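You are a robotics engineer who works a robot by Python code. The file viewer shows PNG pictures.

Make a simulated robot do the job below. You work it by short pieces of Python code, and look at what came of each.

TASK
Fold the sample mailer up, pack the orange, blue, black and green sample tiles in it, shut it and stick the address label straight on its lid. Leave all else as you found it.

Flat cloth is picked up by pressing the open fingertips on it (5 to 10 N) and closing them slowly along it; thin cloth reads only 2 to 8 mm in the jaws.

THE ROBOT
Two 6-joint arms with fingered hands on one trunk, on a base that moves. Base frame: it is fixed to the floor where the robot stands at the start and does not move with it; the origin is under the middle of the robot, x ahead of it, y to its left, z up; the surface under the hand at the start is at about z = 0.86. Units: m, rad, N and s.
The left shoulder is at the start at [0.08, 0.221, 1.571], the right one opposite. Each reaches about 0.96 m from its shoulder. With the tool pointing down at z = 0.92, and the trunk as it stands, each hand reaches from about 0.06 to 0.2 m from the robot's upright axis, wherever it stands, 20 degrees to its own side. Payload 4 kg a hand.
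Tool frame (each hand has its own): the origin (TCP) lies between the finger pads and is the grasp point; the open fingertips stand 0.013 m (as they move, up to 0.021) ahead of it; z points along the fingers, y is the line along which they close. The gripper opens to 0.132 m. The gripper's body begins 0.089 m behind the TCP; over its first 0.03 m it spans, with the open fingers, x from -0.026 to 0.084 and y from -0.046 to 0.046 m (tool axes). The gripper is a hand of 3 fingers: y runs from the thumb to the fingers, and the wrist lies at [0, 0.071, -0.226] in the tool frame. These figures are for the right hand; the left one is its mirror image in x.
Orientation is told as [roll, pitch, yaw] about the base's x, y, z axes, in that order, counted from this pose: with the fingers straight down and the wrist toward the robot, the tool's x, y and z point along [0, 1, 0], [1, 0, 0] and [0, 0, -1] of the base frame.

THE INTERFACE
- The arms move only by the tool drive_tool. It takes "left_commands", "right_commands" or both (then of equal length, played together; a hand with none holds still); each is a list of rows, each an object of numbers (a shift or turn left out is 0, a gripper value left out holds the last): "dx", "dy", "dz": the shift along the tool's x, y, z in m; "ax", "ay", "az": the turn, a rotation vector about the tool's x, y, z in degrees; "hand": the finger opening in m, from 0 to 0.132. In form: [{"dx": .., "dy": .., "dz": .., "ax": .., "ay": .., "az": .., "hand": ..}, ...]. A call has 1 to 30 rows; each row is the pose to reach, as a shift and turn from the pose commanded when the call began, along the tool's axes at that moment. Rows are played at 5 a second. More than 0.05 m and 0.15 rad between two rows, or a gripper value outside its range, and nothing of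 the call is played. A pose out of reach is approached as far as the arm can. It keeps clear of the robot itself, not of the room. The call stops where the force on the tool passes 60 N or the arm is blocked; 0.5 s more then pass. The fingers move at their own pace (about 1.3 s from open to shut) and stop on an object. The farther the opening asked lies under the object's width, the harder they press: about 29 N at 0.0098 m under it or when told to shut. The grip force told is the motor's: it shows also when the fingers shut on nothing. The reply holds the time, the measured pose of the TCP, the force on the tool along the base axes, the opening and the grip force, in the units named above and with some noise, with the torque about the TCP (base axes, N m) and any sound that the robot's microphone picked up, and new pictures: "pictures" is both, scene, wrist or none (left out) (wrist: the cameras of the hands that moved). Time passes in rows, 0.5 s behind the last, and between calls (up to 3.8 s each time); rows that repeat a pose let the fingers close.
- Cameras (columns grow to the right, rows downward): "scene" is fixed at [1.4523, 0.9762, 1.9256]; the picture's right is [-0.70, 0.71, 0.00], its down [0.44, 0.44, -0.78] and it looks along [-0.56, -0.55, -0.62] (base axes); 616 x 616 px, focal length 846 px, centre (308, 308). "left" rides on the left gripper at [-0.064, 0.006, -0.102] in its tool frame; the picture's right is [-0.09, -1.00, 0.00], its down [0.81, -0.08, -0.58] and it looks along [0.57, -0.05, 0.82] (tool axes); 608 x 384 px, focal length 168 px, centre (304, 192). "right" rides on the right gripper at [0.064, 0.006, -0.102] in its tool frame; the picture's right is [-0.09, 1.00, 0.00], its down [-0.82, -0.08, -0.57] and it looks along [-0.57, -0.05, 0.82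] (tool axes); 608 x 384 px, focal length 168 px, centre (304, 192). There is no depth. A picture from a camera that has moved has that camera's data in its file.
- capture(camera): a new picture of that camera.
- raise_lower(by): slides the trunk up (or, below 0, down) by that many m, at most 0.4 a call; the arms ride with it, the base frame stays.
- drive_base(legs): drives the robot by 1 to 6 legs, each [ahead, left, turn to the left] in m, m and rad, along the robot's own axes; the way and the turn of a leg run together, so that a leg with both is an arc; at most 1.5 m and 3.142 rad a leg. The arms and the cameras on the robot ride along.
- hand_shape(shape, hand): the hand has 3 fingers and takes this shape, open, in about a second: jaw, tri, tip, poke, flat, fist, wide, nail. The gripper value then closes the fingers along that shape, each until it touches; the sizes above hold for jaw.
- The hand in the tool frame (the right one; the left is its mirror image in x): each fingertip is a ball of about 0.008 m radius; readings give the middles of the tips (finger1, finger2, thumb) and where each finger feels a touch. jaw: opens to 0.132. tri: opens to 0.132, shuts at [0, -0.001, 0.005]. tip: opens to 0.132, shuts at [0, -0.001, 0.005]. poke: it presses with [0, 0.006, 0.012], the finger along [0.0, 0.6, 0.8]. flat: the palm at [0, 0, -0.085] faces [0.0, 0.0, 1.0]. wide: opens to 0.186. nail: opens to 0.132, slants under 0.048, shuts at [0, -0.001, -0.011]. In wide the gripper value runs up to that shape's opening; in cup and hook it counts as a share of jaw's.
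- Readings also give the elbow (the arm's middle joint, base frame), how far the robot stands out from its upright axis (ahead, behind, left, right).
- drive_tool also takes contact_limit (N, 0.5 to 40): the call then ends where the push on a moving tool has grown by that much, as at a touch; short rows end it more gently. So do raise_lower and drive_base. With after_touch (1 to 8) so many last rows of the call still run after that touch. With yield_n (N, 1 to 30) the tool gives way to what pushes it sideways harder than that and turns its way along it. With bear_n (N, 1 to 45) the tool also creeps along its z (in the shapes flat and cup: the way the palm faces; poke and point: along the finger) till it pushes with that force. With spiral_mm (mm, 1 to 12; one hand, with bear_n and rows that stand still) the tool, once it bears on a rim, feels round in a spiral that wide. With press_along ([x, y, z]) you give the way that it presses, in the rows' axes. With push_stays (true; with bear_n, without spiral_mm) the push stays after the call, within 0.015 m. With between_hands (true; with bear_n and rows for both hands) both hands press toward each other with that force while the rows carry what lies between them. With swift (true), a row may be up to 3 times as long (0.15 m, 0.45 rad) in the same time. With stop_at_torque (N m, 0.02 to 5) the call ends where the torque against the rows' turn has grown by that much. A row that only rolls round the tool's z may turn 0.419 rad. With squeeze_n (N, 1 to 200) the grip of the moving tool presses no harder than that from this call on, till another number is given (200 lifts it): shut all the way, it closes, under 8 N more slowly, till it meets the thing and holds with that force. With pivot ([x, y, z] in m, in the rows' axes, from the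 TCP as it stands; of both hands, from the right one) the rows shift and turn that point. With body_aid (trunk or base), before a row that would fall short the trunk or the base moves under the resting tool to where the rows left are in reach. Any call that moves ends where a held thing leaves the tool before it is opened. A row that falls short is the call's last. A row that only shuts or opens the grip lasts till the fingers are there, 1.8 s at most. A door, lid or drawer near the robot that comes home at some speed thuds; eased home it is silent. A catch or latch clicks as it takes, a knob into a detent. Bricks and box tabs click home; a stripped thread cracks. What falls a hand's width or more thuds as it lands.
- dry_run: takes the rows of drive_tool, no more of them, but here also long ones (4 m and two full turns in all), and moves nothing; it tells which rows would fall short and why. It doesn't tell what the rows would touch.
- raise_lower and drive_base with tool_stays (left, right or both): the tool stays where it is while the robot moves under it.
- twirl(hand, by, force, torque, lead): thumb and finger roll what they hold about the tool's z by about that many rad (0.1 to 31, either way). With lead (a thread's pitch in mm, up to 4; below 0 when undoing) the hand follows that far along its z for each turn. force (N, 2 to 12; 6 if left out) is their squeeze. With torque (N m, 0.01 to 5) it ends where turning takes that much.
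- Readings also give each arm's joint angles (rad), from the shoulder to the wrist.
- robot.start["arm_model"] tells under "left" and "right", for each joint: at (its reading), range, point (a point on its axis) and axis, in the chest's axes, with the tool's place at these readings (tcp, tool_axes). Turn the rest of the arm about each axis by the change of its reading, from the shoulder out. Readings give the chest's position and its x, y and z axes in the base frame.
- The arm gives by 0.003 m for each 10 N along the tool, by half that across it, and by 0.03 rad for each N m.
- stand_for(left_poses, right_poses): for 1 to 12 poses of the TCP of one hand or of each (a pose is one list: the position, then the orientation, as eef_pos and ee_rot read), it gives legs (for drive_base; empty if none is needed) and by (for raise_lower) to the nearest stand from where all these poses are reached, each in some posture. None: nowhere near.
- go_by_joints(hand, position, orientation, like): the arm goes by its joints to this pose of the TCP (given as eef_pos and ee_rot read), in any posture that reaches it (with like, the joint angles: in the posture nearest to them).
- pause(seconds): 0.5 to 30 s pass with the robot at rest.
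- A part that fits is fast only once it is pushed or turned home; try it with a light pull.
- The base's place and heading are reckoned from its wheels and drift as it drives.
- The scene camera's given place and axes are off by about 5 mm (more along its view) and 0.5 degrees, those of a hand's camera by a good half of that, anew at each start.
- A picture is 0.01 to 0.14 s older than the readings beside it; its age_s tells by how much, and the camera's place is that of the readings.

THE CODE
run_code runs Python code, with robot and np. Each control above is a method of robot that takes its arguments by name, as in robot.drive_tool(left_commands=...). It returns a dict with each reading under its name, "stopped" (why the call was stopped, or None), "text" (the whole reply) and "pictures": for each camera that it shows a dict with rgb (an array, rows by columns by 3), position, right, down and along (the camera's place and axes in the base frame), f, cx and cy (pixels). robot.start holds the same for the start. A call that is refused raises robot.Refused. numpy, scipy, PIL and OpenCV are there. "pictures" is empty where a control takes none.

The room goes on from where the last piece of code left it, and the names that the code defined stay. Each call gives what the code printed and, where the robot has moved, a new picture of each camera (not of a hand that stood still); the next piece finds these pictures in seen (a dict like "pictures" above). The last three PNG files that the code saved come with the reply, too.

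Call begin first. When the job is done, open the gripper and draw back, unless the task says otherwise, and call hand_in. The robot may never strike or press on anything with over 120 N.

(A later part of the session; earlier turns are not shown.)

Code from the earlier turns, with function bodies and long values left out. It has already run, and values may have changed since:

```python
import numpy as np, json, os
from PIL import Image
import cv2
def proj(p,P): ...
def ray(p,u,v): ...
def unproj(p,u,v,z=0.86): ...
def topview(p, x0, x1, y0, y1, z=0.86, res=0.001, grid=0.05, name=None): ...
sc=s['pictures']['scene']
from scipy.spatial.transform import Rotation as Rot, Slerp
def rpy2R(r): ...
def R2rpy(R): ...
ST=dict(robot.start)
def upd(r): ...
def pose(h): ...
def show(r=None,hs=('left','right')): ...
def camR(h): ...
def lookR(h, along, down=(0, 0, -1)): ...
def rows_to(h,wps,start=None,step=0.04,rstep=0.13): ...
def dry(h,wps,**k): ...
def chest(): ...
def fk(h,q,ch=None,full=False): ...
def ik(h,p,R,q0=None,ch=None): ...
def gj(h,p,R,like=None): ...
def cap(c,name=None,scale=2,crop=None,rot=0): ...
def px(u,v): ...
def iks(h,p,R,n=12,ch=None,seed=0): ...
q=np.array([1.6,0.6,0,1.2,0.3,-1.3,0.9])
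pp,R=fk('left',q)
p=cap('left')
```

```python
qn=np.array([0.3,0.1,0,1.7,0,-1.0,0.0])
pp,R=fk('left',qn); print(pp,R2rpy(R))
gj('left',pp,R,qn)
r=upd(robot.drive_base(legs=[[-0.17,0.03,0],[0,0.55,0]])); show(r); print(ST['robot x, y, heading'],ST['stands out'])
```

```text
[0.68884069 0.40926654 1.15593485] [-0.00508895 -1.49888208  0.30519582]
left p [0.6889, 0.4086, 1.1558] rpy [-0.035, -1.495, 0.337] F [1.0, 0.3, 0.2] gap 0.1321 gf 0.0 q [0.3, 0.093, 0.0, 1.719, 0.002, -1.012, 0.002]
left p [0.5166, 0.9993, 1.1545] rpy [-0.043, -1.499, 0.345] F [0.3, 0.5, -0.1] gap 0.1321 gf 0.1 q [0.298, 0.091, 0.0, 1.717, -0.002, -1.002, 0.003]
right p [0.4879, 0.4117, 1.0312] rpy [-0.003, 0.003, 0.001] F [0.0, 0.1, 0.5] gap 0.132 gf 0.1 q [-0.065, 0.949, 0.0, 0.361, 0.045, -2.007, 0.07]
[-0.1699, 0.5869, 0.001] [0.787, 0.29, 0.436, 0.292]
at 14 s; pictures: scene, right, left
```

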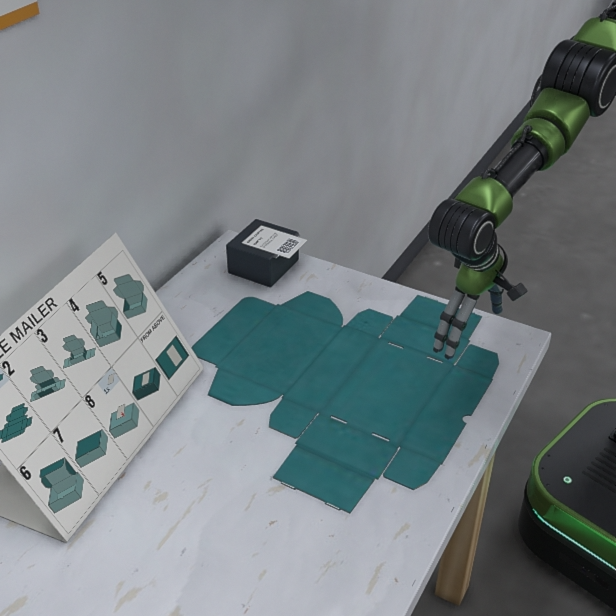

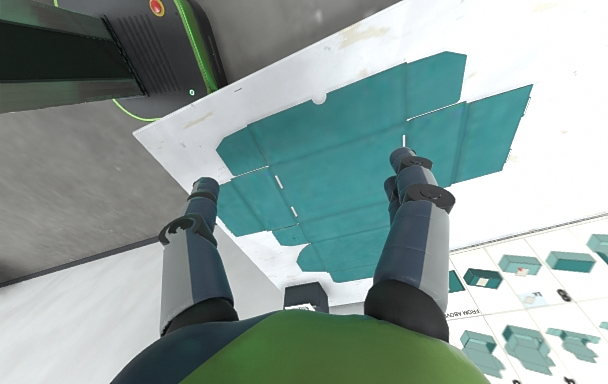

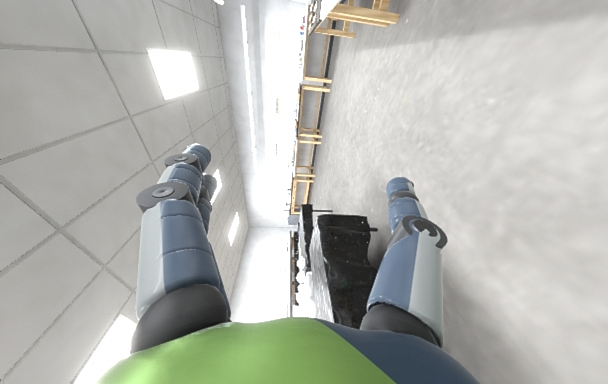

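```python
TH=np.radians(14.3-90)
W={'o':np.array([0.569,0.3035,0.86]),'th':TH}
def WR(): return Rot.from_euler('z',W['th']).as_matrix()
def w2b(P): return np.asarray(P,float)@WR().T+W['o']
def b2w(P): return (np.asarray(P,float)-W['o'])@WR()
def camW(p):
    q=dict(p); q['position']=b2w(p['position'])
    for k in('right','down','along'): q[k]=np.array(p[k])@WR()
    return q
ims=[robot.capture(camera='scene')['pictures']['scene'] for i in range(1)]
topview(camW(sc),-0.25,0.55,-0.36,0.36,z=0.002,res=0.0006,grid=0.05,name='a.png')
```

```text
at 14 s; pictures: a.png
```

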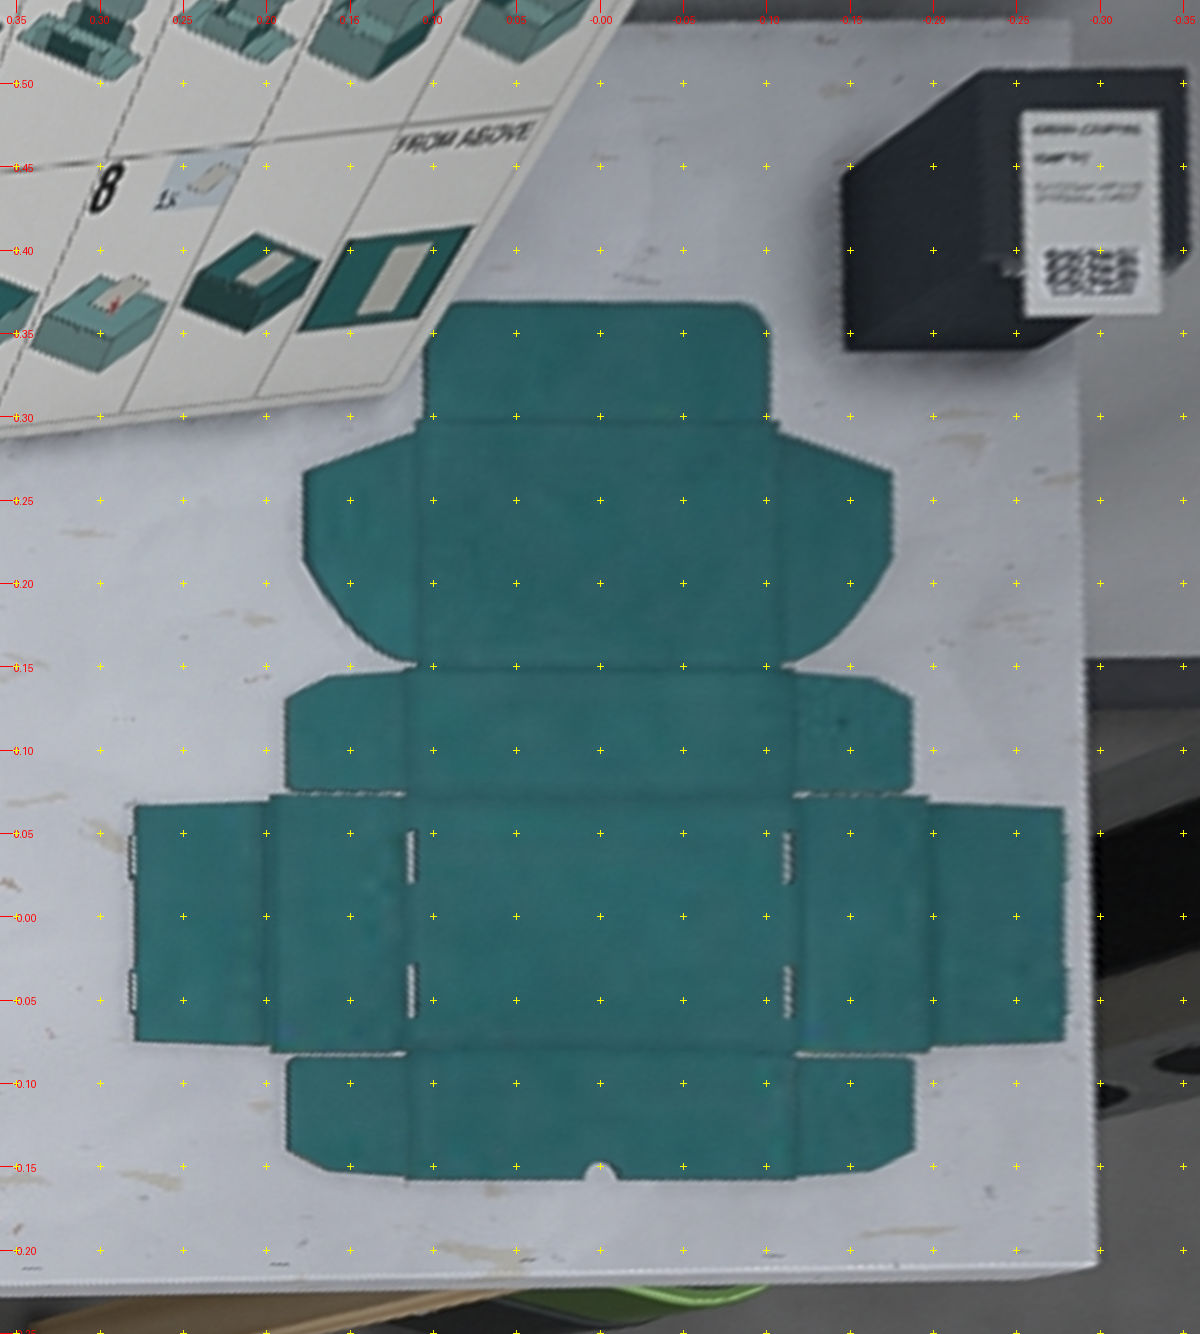

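```python
W['o']=w2b([-0.004,0,0])
qn=np.array([0.3,0.1,0,1.7,0,-1.0,0.0])
qr=np.array([0.1,0.1,0,1.7,0,-1.2,0.0])
pp,R=fk('right',qr); print(pp,R2rpy(R))
gj('right',pp,R,qr)
def base():
    x,y,t=ST['robot x, y, heading']; return np.array([x,y]),t
def leg_to(xy,th):
    b,t=base(); d=np.array(xy[:2])-b
    return [float(d@[np.cos(t),np.sin(t)]),float(d@[-np.sin(t),np.cos(t)]),0.0]
r=upd(robot.drive_base(legs=[[0,0.55,0]]))
r=upd(robot.drive_base(legs=[[0.5,0,0]]))
show(r); print(ST['robot x, y, heading'],ST['stands out'], w2b([-0.65,0,0]))
```

```text
[0.52227546 0.30812978 1.11425723] [-0.00680501 -1.29828704 -0.09110445]
right p [0.5231, 0.3082, 1.1152] rpy [0.003, -1.295, -0.1] F [0.0, -0.4, -0.4] gap 0.132 gf 0.0 q [0.093, 0.096, 0.0, 1.712, -0.003, -1.21, 0.007]
left p [1.017, 1.551, 1.1543] rpy [-0.011, -1.499, 0.315] F [0.0, -0.1, -0.4] gap 0.1321 gf 0.1 q [0.302, 0.089, 0.0, 1.717, 0.002, -1.002, 0.0]
right p [1.0234, 0.8635, 1.1145] rpy [-0.009, -1.298, -0.084] F [0.9, 0.1, -1.1] gap 0.132 gf 0.0 q [0.093, 0.089, 0.0, 1.719, -0.005, -1.204, 0.005]
[0.3279, 1.139, -0.0] [0.729, 0.29, 0.433, 0.305] [0.40746265 0.93723629 0.86      ]
at 25 s; pictures: scene, right, left
```

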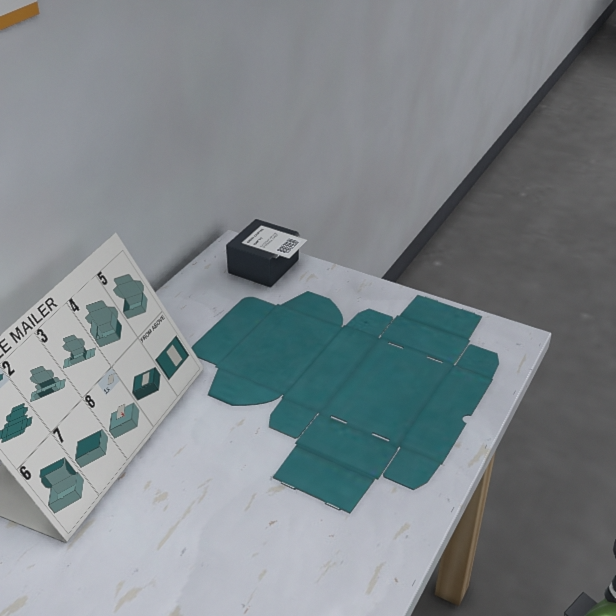

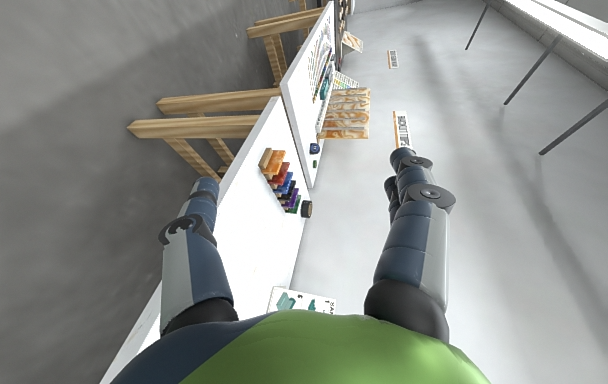

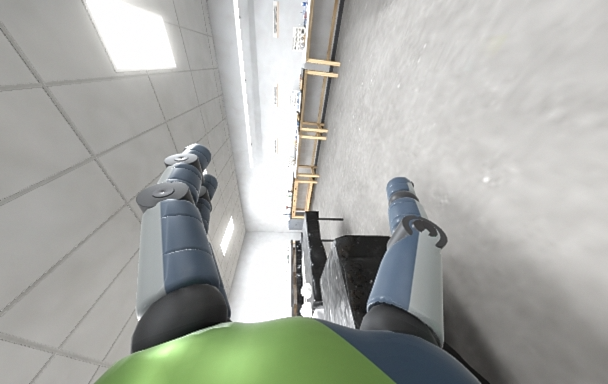

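```python
r=upd(robot.drive_base(legs=[[0,0,float(TH)]]))
r=upd(robot.drive_base(legs=[leg_to(w2b([-0.62,0,0]),TH)]))
show(r); print(ST['robot x, y, heading'],ST['stands out'], b2w([*base()[0],0]), TH)
```

```text
left p [0.9941, 0.36, 1.1567] rpy [-0.029, -1.503, -0.96] F [-0.3, 0.0, -0.1] gap 0.1321 gf 0.0 q [0.302, 0.091, 0.0, 1.716, 0.002, -1.0, 0.0]
right p [0.3347, 0.1674, 1.1168] rpy [-0.011, -1.301, -1.383] F [0.3, 0.2, -0.2] gap 0.132 gf 0.1 q [0.093, 0.091, 0.0, 1.717, -0.005, -1.204, 0.005]
[0.4131, 0.9083, -1.295] [0.724, 0.29, 0.434, 0.305] [-0.62056786 -0.00168455 -0.86      ] -1.3212142437597074
at 31 s; pictures: scene, right, left
```

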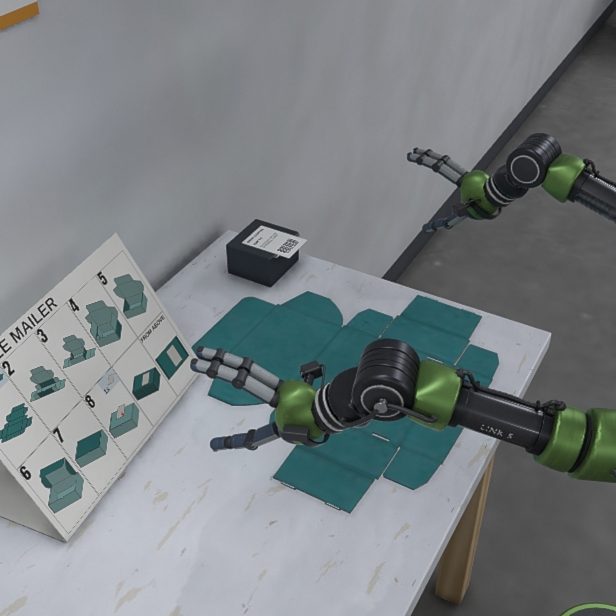

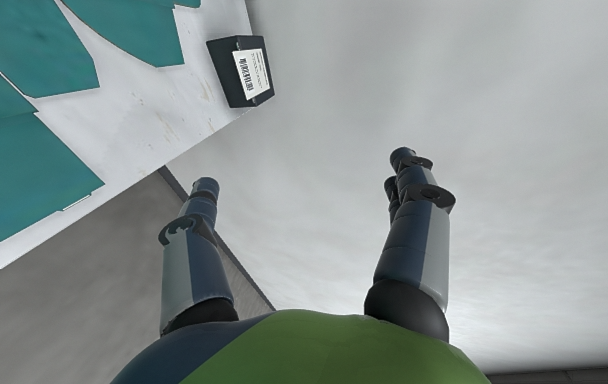

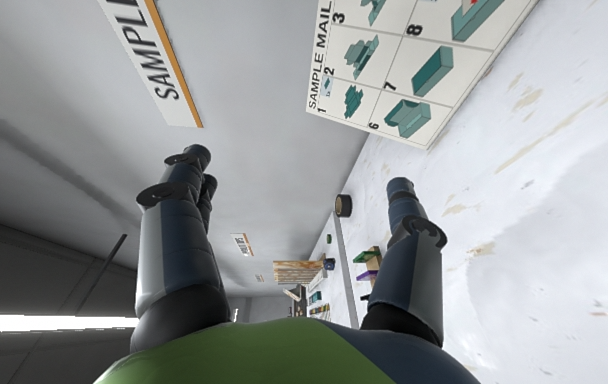

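```python
WS=dict(W)  # frame for the fixed scene camera
def camS(p):
    Rz=Rot.from_euler('z',WS['th']).as_matrix()
    q=dict(p); q['position']=(np.array(p['position'])-WS['o'])@Rz
    for k in('right','down','along'): q[k]=np.array(p[k])@Rz
    return q
def poseW(h):
    p,R=pose(h); return b2w(p), WR().T@R
def tipsW(h):
    p,R=poseW(h); return np.array(ST[h+'_fingertips'])@R.T+p
def FW(h): return np.array(ST[h+'_force'])@WR()
def showW(r=None,hs=('left','right')):
    if r is not None and r.get('stopped'): print('STOPPED:',r['stopped'])
    for h in hs:
        p,R=poseW(h)
        print(h,'pW',p.round(4),'y',R[:,1].round(2),'z',R[:,2].round(2),'F',FW(h).round(1),'gap',ST[h+'_finger_gap'],'gf',ST[h+'_grip_force'],'q',np.round(ST[h+'_joint angles'],2))
def gjW(h,p,R,like=None):
    pb=w2b(p); Rb=WR()@R
    if like is None:
        sol=iks(h,pb,Rb,8)
        if not sol: print('no ik'); return None
        q0=np.array(ST[h+'_joint angles']); like=min(sol,key=lambda q:np.abs(q-q0).sum())
    r=upd(robot.go_by_joints(hand=h,position=[float(x) for x in pb],orientation=[float(x) for x in R2rpy(Rb)],like=[float(x) for x in like])); showW(r,(h,)); return r
def camPose(h,c,along,down):
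    R=lookR(h,along,down); off=np.array([-0.064 if h=='left' else 0.064,0.006,-0.102])
    return np.array(c)-R@off,R
for dn in ([0,0,1],[0,0,-1],[0,1,0],[0,-1,0]):
    pp,R=camPose('left',[0.14,0.33,0.24],[0.9,0,-0.3],dn)
    print(dn,pp.round(3),np.round(iks('left',w2b(pp),WR()@R,6),2))
```

```text
[0, 0, 1] [0.252 0.33  0.196] []
[0, 0, -1] [0.256 0.33  0.208] []
[0, 1, 0] [0.254 0.324 0.202] []
[0, -1, 0] [0.254 0.336 0.202] []
at 31 s; pictures: none, as the robot has not moved
```

```python
def gq(h,q):
    pp,R=fk(h,np.array(q,float)); r=upd(robot.go_by_joints(hand=h,position=[float(x) for x in pp],orientation=[float(x) for x in R2rpy(R)],like=[float(x) for x in q])); showW(r,(h,)); return r
gq('right',[0.1,0.4,0,1.7,0,-1.2,0.0])
gq('left',[0.2,0.3,0,1.8,0,-1.2,0.0])
r=upd(robot.raise_lower(by=-0.15)); showW(r)
for dn in ([0,0,1],[0,0,-1],[0,1,0],[0,-1,0]):
    pp,R=camPose('left',[0.14,0.33,0.24],[0.9,0,-0.3],dn)
    print(dn,pp.round(3),np.round(iks('left',w2b(pp),WR()@R,6),2))
```

```text
right pW [ 0.1832 -0.273   0.4587] y [-0.03  0.    1.  ] z [ 1.   -0.07  0.03] F [-0.2 -0.8  0.4] gap 0.132 gf 0.0 q [ 0.11  0.39  0.    1.74  0.01 -1.22 -0.  ]
left pW [0.124  0.3761 0.44  ] y [-0.03 -0.01  1.  ] z [0.97 0.23 0.03] F [ 0.2  0.5 -1.5] gap 0.1321 gf 0.0 q [ 0.2   0.29  0.    1.82 -0.   -1.21  0.  ]
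left pW [0.1253 0.3765 0.2921] y [-0.03 -0.01  1.  ] z [0.97 0.23 0.03] F [-0.2  0.5 -0.5] gap 0.1321 gf 0.2 q [ 0.2   0.29  0.    1.82 -0.   -1.21  0.  ]
right pW [ 0.1828 -0.2736  0.308 ] y [-0.03  0.    1.  ] z [ 1.   -0.07  0.03] F [ 0.  -0.7  0.2] gap 0.132 gf 0.0 q [ 0.1   0.38  0.    1.74  0.01 -1.22 -0.  ]
[0, 0, 1] [0.252 0.33  0.196] [[ 0.03  0.9   0.    0.84 -0.74 -1.12 -1.36]
 [ 0.03  0.9   0.    0.84  2.4   1.12  1.78]]
[0, 0, -1] [0.256 0.33  0.208] []
[0, 1, 0] [0.254 0.324 0.202] []
[0, -1, 0] [0.254 0.336 0.202] [[-0.04  0.7   0.    0.67  0.63  0.76  2.16]
 [-0.04  0.7   0.    0.67 -2.51 -0.76 -0.98]]
at 36 s; pictures: scene, right, left
```

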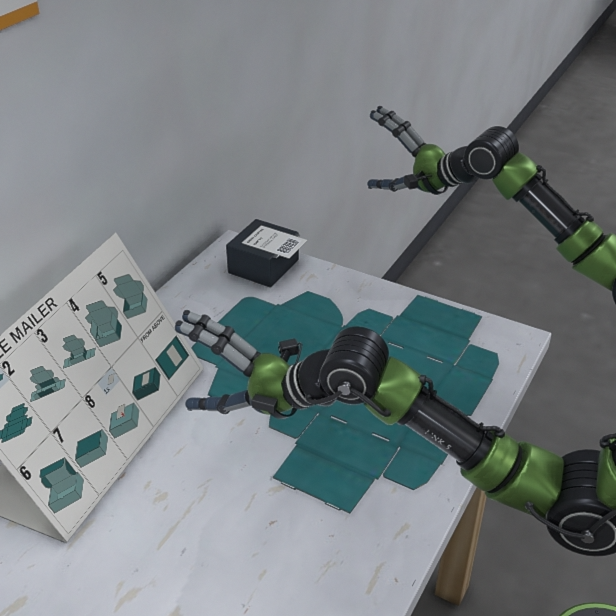

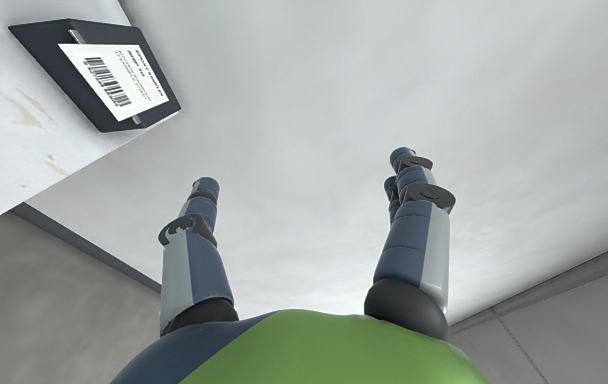

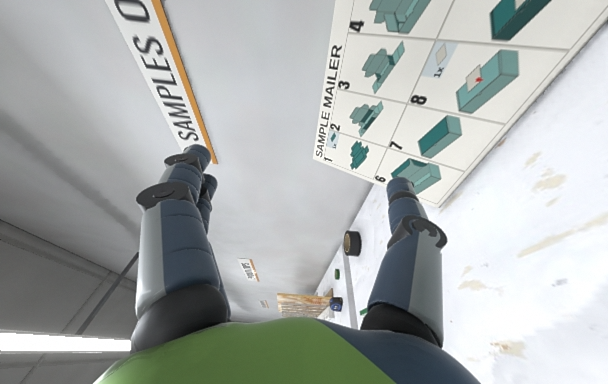

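```python
cs=camS(sc)
B1=unproj(cs,203,369,0); B2=unproj(cs,67,542,0); e=(B2-B1)/np.linalg.norm(B2-B1)
d=ray(cs,116,233); t=((B1-cs['position'])@e)/(d@e); T1=cs['position']+t*d
print(B1,B2,T1)
up=(T1-B1)/np.linalg.norm(T1-B1); nrm=np.cross(up,e); print(nrm)
def planeview(p,o,ex,ey,w,h,res,name):
    U,V=np.meshgrid(np.arange(0,w,res),np.arange(h,0,-res))
    P=o+U[...,None]*ex+V[...,None]*ey
    uv=proj(p,P).astype(np.float32)
    Image.fromarray(cv2.remap(np.ascontiguousarray(p['rgb']),uv[...,0]-0.5,uv[...,1]-0.5,cv2.INTER_CUBIC)).save(name)
planeview(cs,B2,-e,up,np.linalg.norm(B2-B1),np.linalg.norm(T1-B1),0.0003,'a.png')
```

```text
[0.31985214 0.12511926 0.        ] [0.27162567 0.53820122 0.        ] [0.46551269 0.14212483 0.26175675]
[-0.86652668 -0.10116521  0.48877103]
at 36 s; pictures: a.png
```

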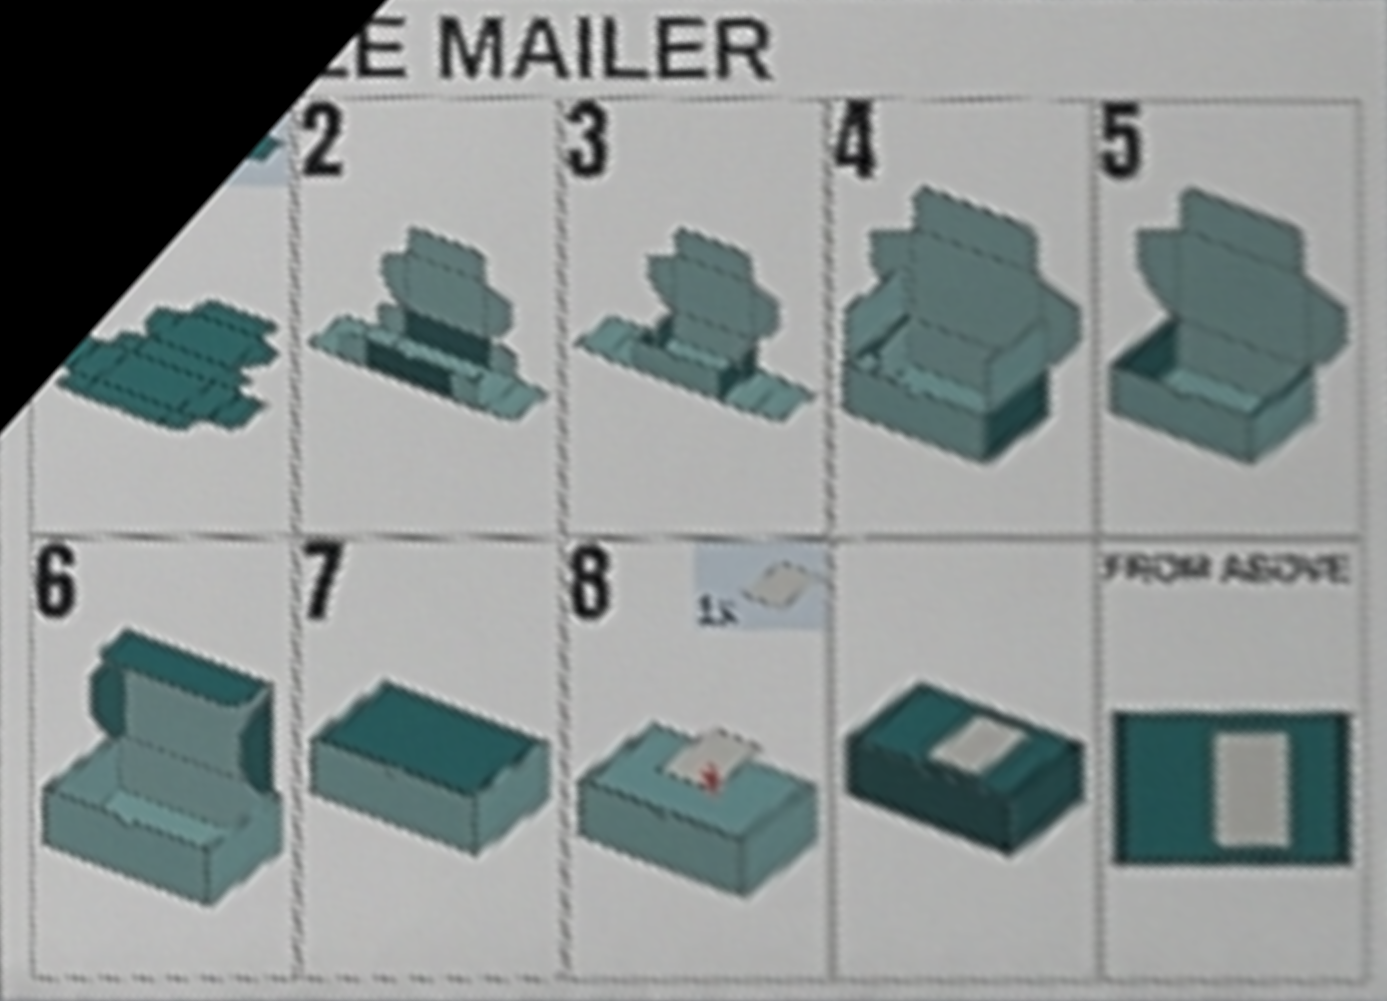

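```python
for dn in ([1,0,0],[-1,0,0],[0,1,0],[0,-1,0]):
    pp,R=camPose('left',[0.0,0.0,0.26],[0,0,-1],dn)
    print(dn,pp.round(3),R[:,2].round(2),np.round(iks('left',w2b(pp),WR()@R,6),2))
    pp,R=camPose('right',[0.0,0.0,0.26],[0,0,-1],dn)
    print('  R',dn,pp.round(3),R[:,2].round(2),np.round(iks('right',w2b(pp),WR()@R,6),2))
```

```text
[1, 0, 0] [-0.006  0.     0.14 ] [-0.58  0.   -0.82] []
  R [1, 0, 0] [-0.006 -0.     0.14 ] [-0.58 -0.   -0.82] []
[-1, 0, 0] [ 0.006 -0.     0.14 ] [ 0.58 -0.   -0.82] [[-0.36  0.25  0.    1.79  0.51 -1.35  1.66]
 [-0.36  0.25  0.    1.79 -2.63  1.35 -1.49]]
  R [-1, 0, 0] [0.006 0.    0.14 ] [ 0.58  0.   -0.82] [[-0.32  0.22  0.    1.83  0.5  -1.35  1.67]
 [-0.32  0.22  0.    1.83 -2.64  1.35 -1.47]]
[0, 1, 0] [-0.    -0.006  0.14 ] [-0.   -0.58 -0.82] []
  R [0, 1, 0] [ 0.    -0.006  0.14 ] [ 0.   -0.58 -0.82] [[-0.61  0.57  0.    1.29  2.37  1.49  0.23]
 [-0.61  0.57  0.    1.29 -0.77 -1.49 -2.91]]
[0, -1, 0] [0.    0.006 0.14 ] [ 0.    0.58 -0.82] [[-0.65  0.6   0.    1.24  2.37  1.46  0.23]
 [-0.65  0.6   0.    1.24 -0.77 -1.46 -2.91]]
  R [0, -1, 0] [-0.     0.006  0.14 ] [-0.    0.58 -0.82] []
at 36 s; pictures: none, as the robot has not moved
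```

```python
CMD={'left':None,'right':None}   # commanded pose in W, when known
def cur(h):
    p,R=poseW(h)
    c=CMD[h]
    if c is not None and np.linalg.norm(c[0]-p)<0.02 and np.linalg.norm(Rot.from_matrix(c[1].T@R).as_rotvec())<0.08: return c
    return p,R
def interp(start,wps,step=0.04,rstep=0.13):
    p,R=start; out=[]
    for w in wps:
        p1=np.array(w[0],float) if w[0] is not None else p
        R1=w[1] if len(w)>1 and w[1] is not None else R
        g=w[2] if len(w)>2 else None
        rv=Rot.from_matrix(R.T@R1).as_rotvec()
        n=max(1,int(np.ceil(max(np.linalg.norm(p1-p)/step,np.linalg.norm(rv)/rstep)-1e-6)))
        for i in range(1,n+1):
            t=i/n; out.append((p+(p1-p)*t,R@Rot.from_rotvec(rv*t).as_matrix(),g))
        p,R=p1,R1
    return out
def torows(start,pts):
    p0,Ra=start; rows=[]
    for pp,RR,g in pts:
        d=Ra.T@(pp-p0); a=np.degrees(Rot.from_matrix(Ra.T@RR).as_rotvec())
        row=dict(dx=d[0],dy=d[1],dz=d[2],ax=a[0],ay=a[1],az=a[2])
        if g is not None: row['hand']=g
        rows.append({k:float(v) for k,v in row.items()})
    return rows
def track(h,pts,q0=None,ch=None,verbose=False):
    q=np.array(ST[h+'_joint angles'] if q0 is None else q0); worst=0; jump=0; qs=[]
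    for pp,RR,*_ in pts:
        q1,e=ik(h,w2b(pp),WR()@RR,q,ch); worst=max(worst,e); jump=max(jump,np.abs(q1-q).max()); q=q1; qs.append(q)
        if verbose: print(pp.round(3),q.round(2),round(e,4))
    return worst,jump,np.array(qs)
LAST={}
def mv(L=None,Rt=None,step=0.04,rstep=0.13,check=True,quiet=False,**kw):
    P={}
    for h,w in (('left',L),('right',Rt)):
        if w is not None: P[h]=interp(cur(h),w,step,rstep)
    n=max(len(v) for v in P.values())
    for h in P:
        P[h]+= [P[h][-1]]*(n-len(P[h]))
        if check:
            worst,jump,qs=track(h,P[h])
            if worst>0.002 or jump>0.7:
                print('NOT MOVED: path problem',h,worst,jump); print(qs.round(2)); raise RuntimeError('path')
    for i in range(0,n,30):
        a={h+'_commands':torows(cur(h),P[h][i:i+30]) for h in P}
        r=upd(robot.drive_tool(**a,**kw)); LAST['r']=r
        for h in P:
            CMD[h]=None if (r['stopped'] or 'bear_n' in kw or 'yield_n' in kw) else P[h][i:i+30][-1][:2]
        ex=[k for k in r if k not in robot.start]
        if ex and not quiet: print({k:r[k] for k in ex})
        if r['stopped']: break
    if not quiet or r['stopped']: showW(r,tuple(P))
    return r
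_gjW=gjW
def gjW(h,p,R,like=None):
    r=_gjW(h,p,R,like); CMD[h]=None; return r
pp,R=camPose('left',[0.0,0.0,0.28],[0,0,-1],[-1,0,0])
mv(L=[([0.02,0.15,0.25],None),(pp,R)])
p=cap('left')
topview(camW(p),-0.25,0.55,-0.36,0.36,z=0.002,res=0.0006,grid=0.05,name='a.png')
```

```text
{"left joints allow a turn about the tool's z of": [0.873, -1.047]}
left pW [ 0.0043 -0.0012  0.1589] y [0.08 1.   0.05] z [ 0.57 -0.   -0.82] F [ 0.9 -0.2  0.2] gap 0.1321 gf 0.1 q [-0.37  0.27  0.    1.83  0.5  -1.4   1.69]
at 40 s; pictures: scene, left, a.png
```

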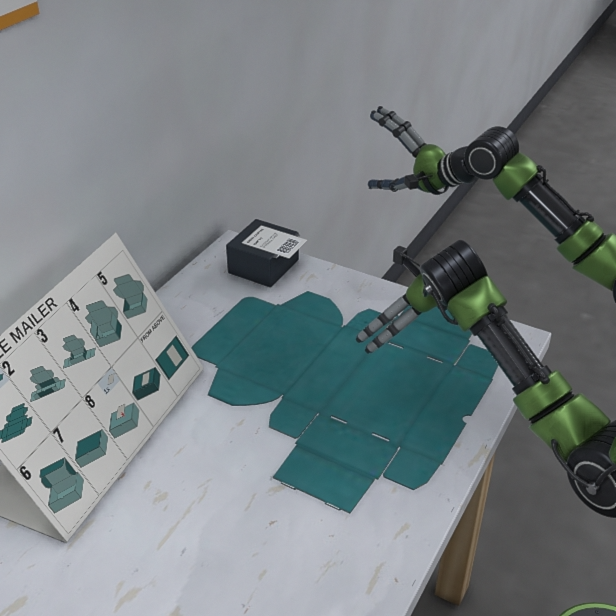

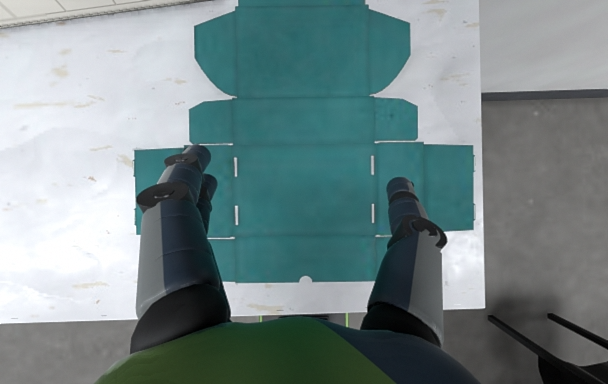

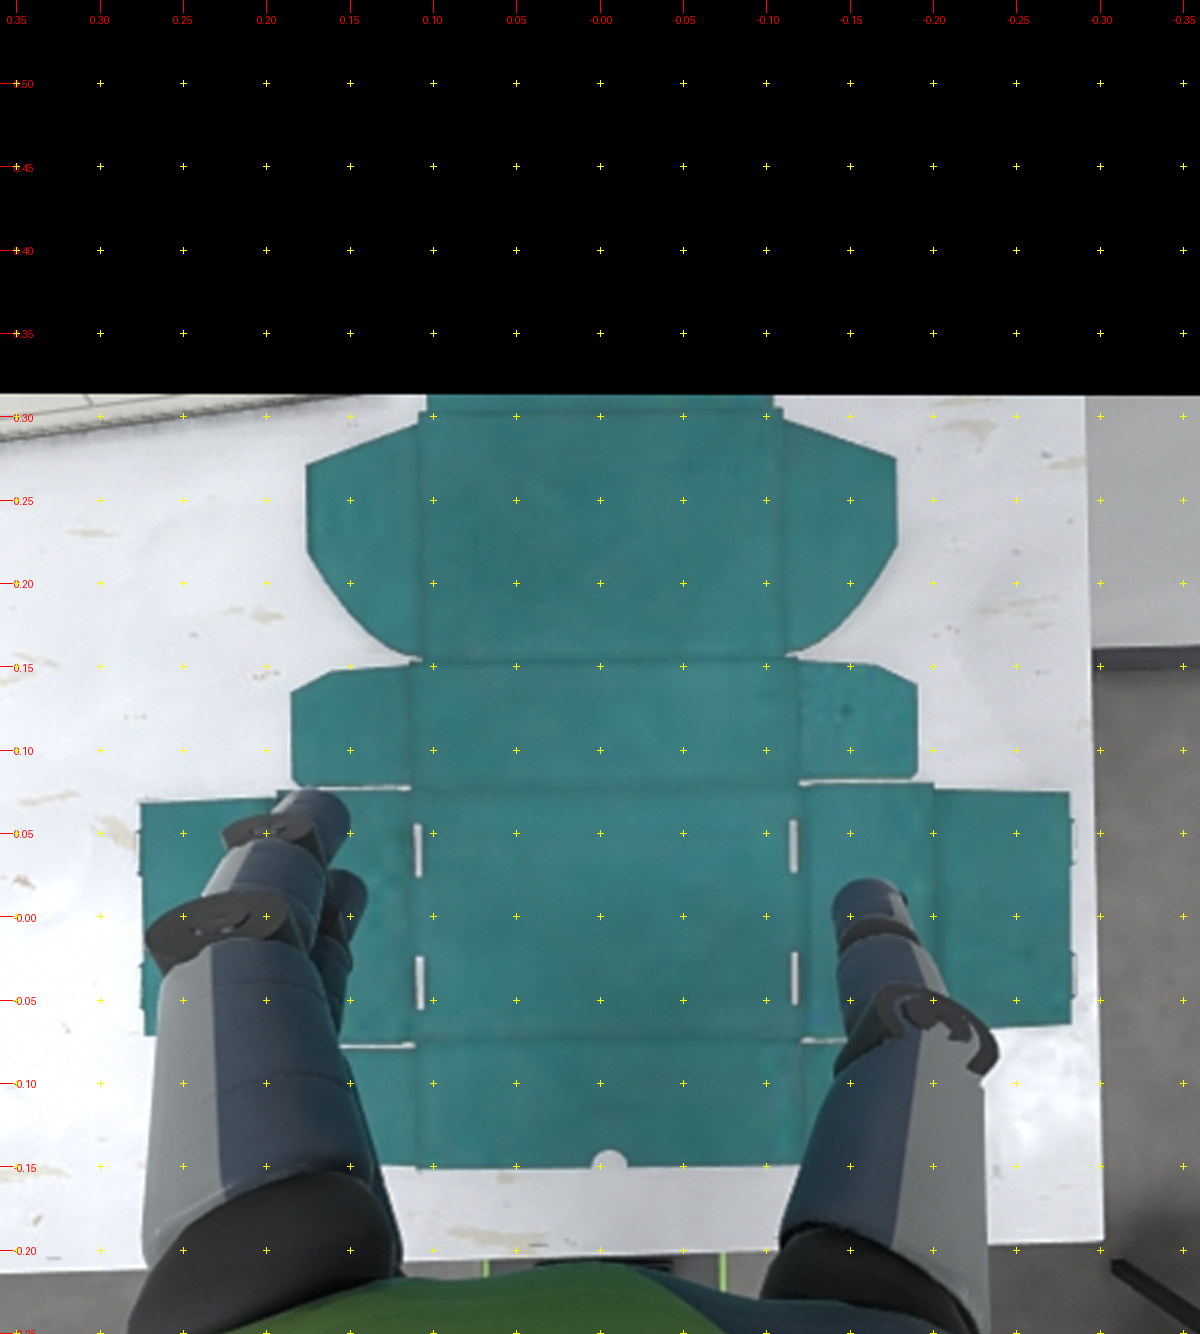

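```python
W['o']=w2b([0.002,-0.004,0]); W['th']+=np.radians(0.75); CMD['left']=None
def shape(h,s):
    r=upd(robot.hand_shape(shape=s,hand=h)); print(h,s,ST[h+'_finger_gap'],ST[h+'_fingertips']); return r
def grip(h,g,n=1,**kw):
    r=upd(robot.drive_tool(**{h+'_commands':[dict(hand=float(g))]*n},**kw)); LAST['r']=r; return r
tiles=[]
def sccrop(P,half=70,scale=4):
    p=robot.capture(camera='scene')['pictures']['scene']; u,v=proj(camS(p),P)
    return Image.fromarray(p['rgb']).crop((int(u-half),int(v-half),int(u+half),int(v+half))).resize((2*half*scale,2*half*scale),Image.LANCZOS)
def montage(ims,cols,name):
    w=max(i.width for i in ims); h=max(i.height for i in ims); rows=(len(ims)+cols-1)//cols
    M=Image.new('RGB',(w*cols,h*rows))
    for k,i in enumerate(ims): M.paste(i,((k%cols)*w,(k//cols)*h))
    M.save(name)
ims=[]
for sh,gs in (('jaw',[0.04,0]),('nail',[0.048,0.02,0]),('poke',[None]),('flat',[None]),('tip',[0]),('fist',[None])):
    shape('right',sh)
    for g in gs:
        if g is not None: grip('right',g,3); print('   ',g,ST['right_finger_gap'],ST['right_fingertips'])
        p_,R_=poseW('right'); ims.append(sccrop(p_-0.06*R_[:,2],55,4))
montage(ims,3,'a.png')
shape('right','jaw')
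```

```text
right jaw 0.132 [[0.0118, 0.0742, 0.0058], [-0.0121, 0.0743, 0.0044], [-0.0011, -0.0747, 0.0049]]
    0.04 0.0399 [[0.0119, 0.0282, 0.0046], [-0.012, 0.0275, 0.0045], [0.0, -0.0291, 0.0032]]
    0 0.0003 [[0.0115, -0.0015, 0.0024], [-0.0114, -0.0002, 0.0034], [-0.0002, 0.0009, 0.0007]]
right nail 0.1311 [[0.0115, 0.0656, 0.0094], [-0.0109, 0.0645, 0.0094], [-0.0001, -0.0668, 0.0078]]
    0.048 0.0482 [[0.0119, 0.0322, -0.0102], [-0.0118, 0.0319, -0.011], [0.0, -0.0332, -0.0108]]
    0.02 0.0204 [[0.0121, 0.0182, -0.0097], [-0.0117, 0.0177, -0.0112], [0.0001, -0.0194, -0.0121]]
    0 0.0 [[0.0115, 0.0016, -0.0132], [-0.0127, 0.0014, -0.0126], [-0.0003, 0.0004, -0.0162]]
right poke 0.0 [[0.0122, 0.0128, -0.02], [-0.0119, 0.0134, -0.02], [-0.0003, 0.0262, -0.0116]]
right flat 0.1263 [[0.0115, 0.0124, 0.0141], [-0.0116, 0.012, 0.0146], [0.0001, 0.0209, 0.0032]]
right tip 0.1314 [[0.0121, 0.0677, 0.0084], [-0.0119, 0.0685, 0.008], [0.0004, -0.0708, 0.0055]]
    0 0.0 [[0.0114, 0.0027, 0.0034], [-0.0121, 0.0008, 0.0038], [-0.0004, 0.0011, 0.0011]]
right fist 0.0 [[0.0119, -0.0338, -0.0746], [-0.0115, -0.0349, -0.0752], [0.0003, -0.0001, 0.0075]]
right jaw 0.0581 [[0.0115, -0.0488, -0.0485], [-0.0121, -0.0498, -0.0492], [0.0002, -0.0385, 0.014]]
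at 66 s; pictures: scene, right, a.png
```

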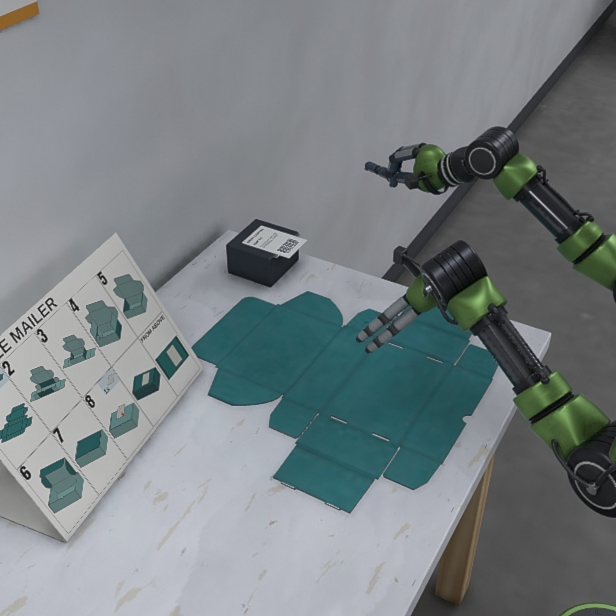

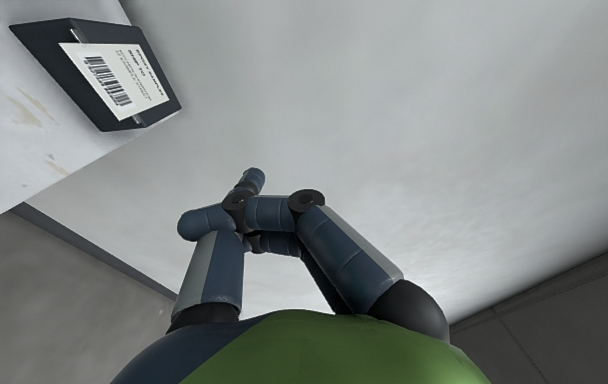

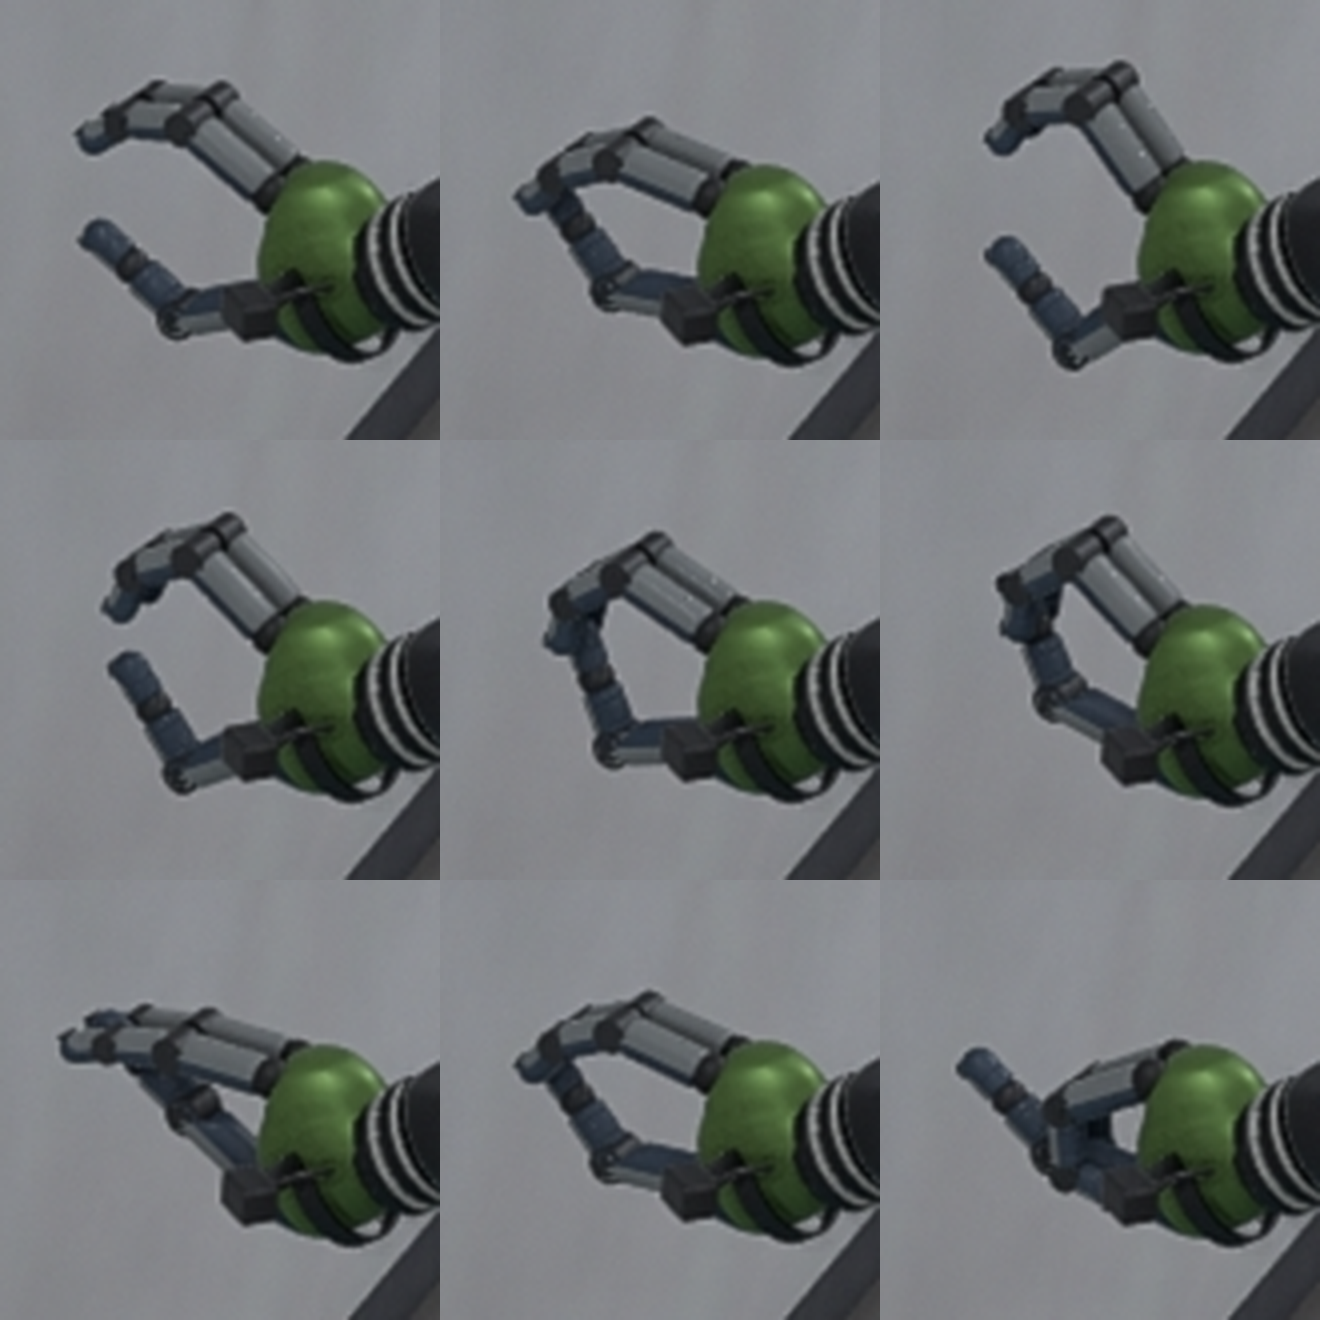

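```python
r=upd(robot.pause(seconds=1)); print(ST['right_fingertips'],ST['right_grip_force'])
print(r['text'])
```

```text
[[0.0121, -0.0431, -0.0255], [-0.0118, -0.0434, -0.0259], [-0.0002, -0.0283, 0.0144]] 0.0
time_s: 69.1
left_eef_pos: [0.5677, 0.3029, 1.0187]
left_ee_rot: [-0.607, -0.054, 0.172]
left_force: [-0.2, 1.0, 0.3]
left_mean force: [-0.23, 0.23, -0.08]
left_torque: [0.01, 0.0, 0.03]
left_finger_gap: 0.1321
left_grip_force: 0.0
left_shape: jaw
left_fingertips: [[-0.012, 0.0742, 0.0048], [0.011, 0.0742, 0.0051], [0.0004, -0.0743, 0.004]]
left_joint angles: [-0.372, 0.265, 0.0, 1.834, 0.501, -1.401, 1.688]
left_elbow: [0.6337, 0.7589, 1.0702]
right_eef_pos: [0.3471, 0.0618, 1.1679]
right_ee_rot: [3.1, -1.54, 1.791]
right_force: [0.2, -0.3, 0.5]
right_mean force: [0.1, 0.24, 0.24]
right_torque: [0.0, 0.02, -0.01]
right_finger_gap: 0.0
right_grip_force: 0.0
right_shape: jaw
right_fingertips: [[0.0121, -0.0431, -0.0255], [-0.0118, -0.0434, -0.0259], [-0.0002, -0.0283, 0.0144]]
right_joint angles: [0.105, 0.384, 0.0, 1.735, 0.007, -1.215, -0.005]
right_elbow: [0.2533, 0.5941, 1.0879]
trunk travel left (down, up): [-0.673, 0.167]
robot x, y, heading: [0.4132, 0.908, -1.295]
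stands out: [0.821, 0.29, 0.313, 0.321]
chest position: [0.413, 0.9026, 1.4211]
chest axes: [[0.2749, -0.9615, -0.0028], [0.9615, 0.2749, 0.0006], [0.0002, -0.0028, 1.0]]
at 69 s; pictures: scene, right
```

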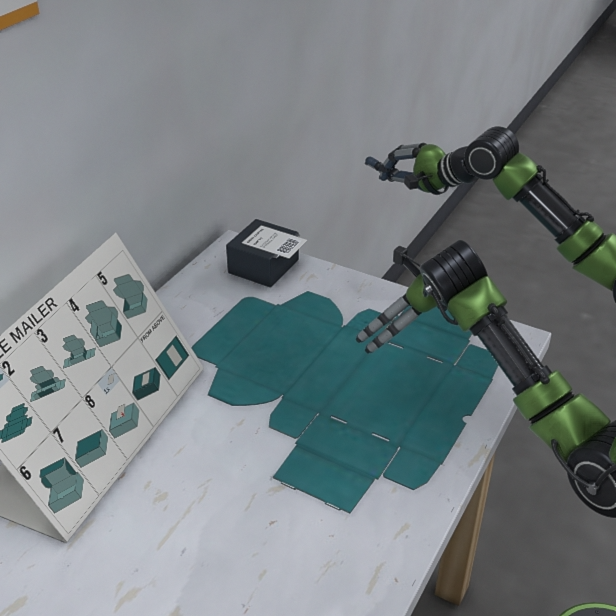

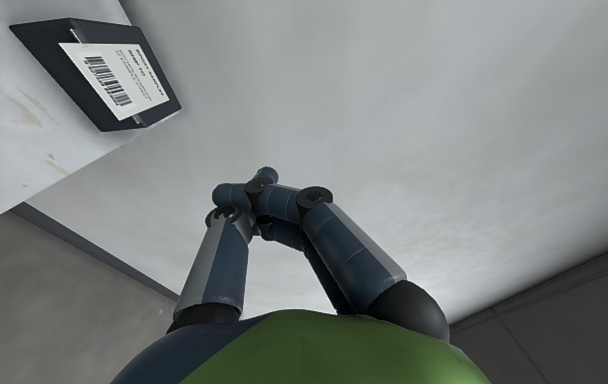

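```python
for i in range(4):
    r=upd(robot.pause(seconds=2)); print(ST['right_fingertips'],ST['right_finger_gap'])
```

```text
[[0.0116, -0.0415, -0.0254], [-0.0125, -0.0422, -0.0255], [-0.0002, -0.0258, 0.0127]] 0.0
[[0.0121, -0.0412, -0.0241], [-0.0114, -0.0416, -0.0243], [0.0002, -0.0247, 0.0119]] 0.0
[[0.0121, -0.0412, -0.0241], [-0.0114, -0.0416, -0.0243], [0.0002, -0.0247, 0.0119]] 0.0
[[0.0121, -0.0412, -0.0241], [-0.0119, -0.0395, -0.0243], [-0.0002, -0.0238, 0.0128]] 0.0
at 79 s; pictures: scene
```

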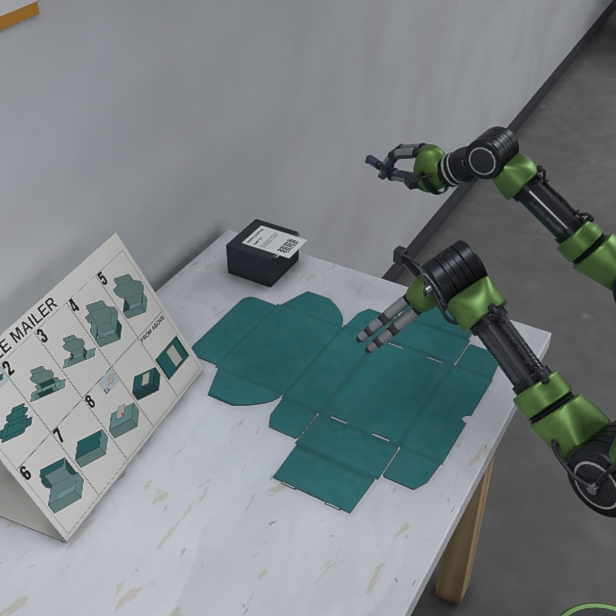

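```python
shape('right','wide')
for i in range(2):
    r=upd(robot.pause(seconds=1)); print(ST['right_fingertips'],ST['right_finger_gap'])
```

```text
right wide 0.0 [[0.0124, -0.0393, -0.0205], [-0.0119, -0.0393, -0.0208], [-0.0002, -0.0222, 0.013]]
[[0.0116, -0.0375, -0.018], [-0.0121, -0.0383, -0.0163], [0.0003, -0.0214, 0.013]] 0.0
[[0.0118, -0.0362, -0.0181], [-0.012, -0.0365, -0.0173], [-0.0001, -0.0201, 0.013]] 0.0
at 85 s; pictures: scene
```

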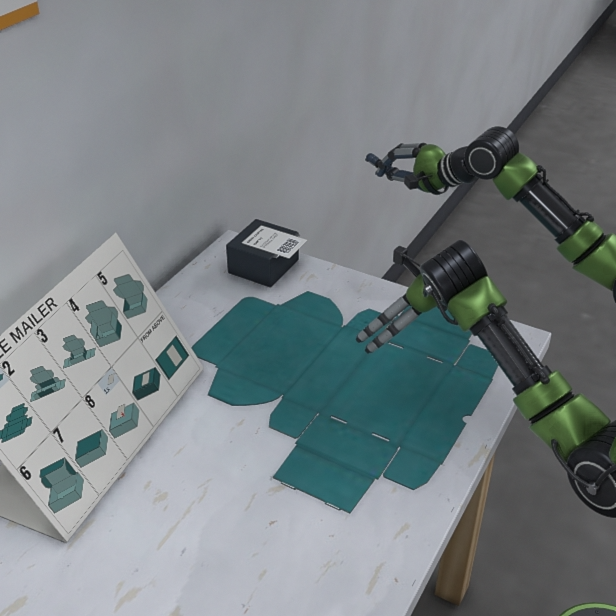

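```python
shape('right','flat')
r=upd(robot.pause(seconds=2)); print(ST['right_fingertips'],ST['right_finger_gap'])
shape('right','wide')
for i in range(2):
    r=upd(robot.pause(seconds=2)); print(ST['right_fingertips'],ST['right_finger_gap'])
```

```text
right flat 0.1259 [[0.0122, 0.0011, 0.011], [-0.0121, 0.0005, 0.0119], [-0.0005, 0.0141, 0.0057]]
[[0.0119, 0.0088, 0.0151], [-0.0122, 0.0065, 0.0135], [0.0007, 0.0182, 0.0041]] 0.0
right wide 0.1837 [[0.0124, 0.0936, -0.0044], [-0.0115, 0.0975, -0.0081], [0.0002, -0.0956, -0.0083]]
[[0.0124, 0.0936, -0.0044], [-0.0114, 0.103, -0.0131], [0.0, -0.1027, -0.0138]] 0.1858
[[0.0124, 0.0936, -0.0044], [-0.0114, 0.103, -0.0131], [0.0, -0.1027, -0.0138]] 0.1858
at 94 s; pictures: scene, right
```

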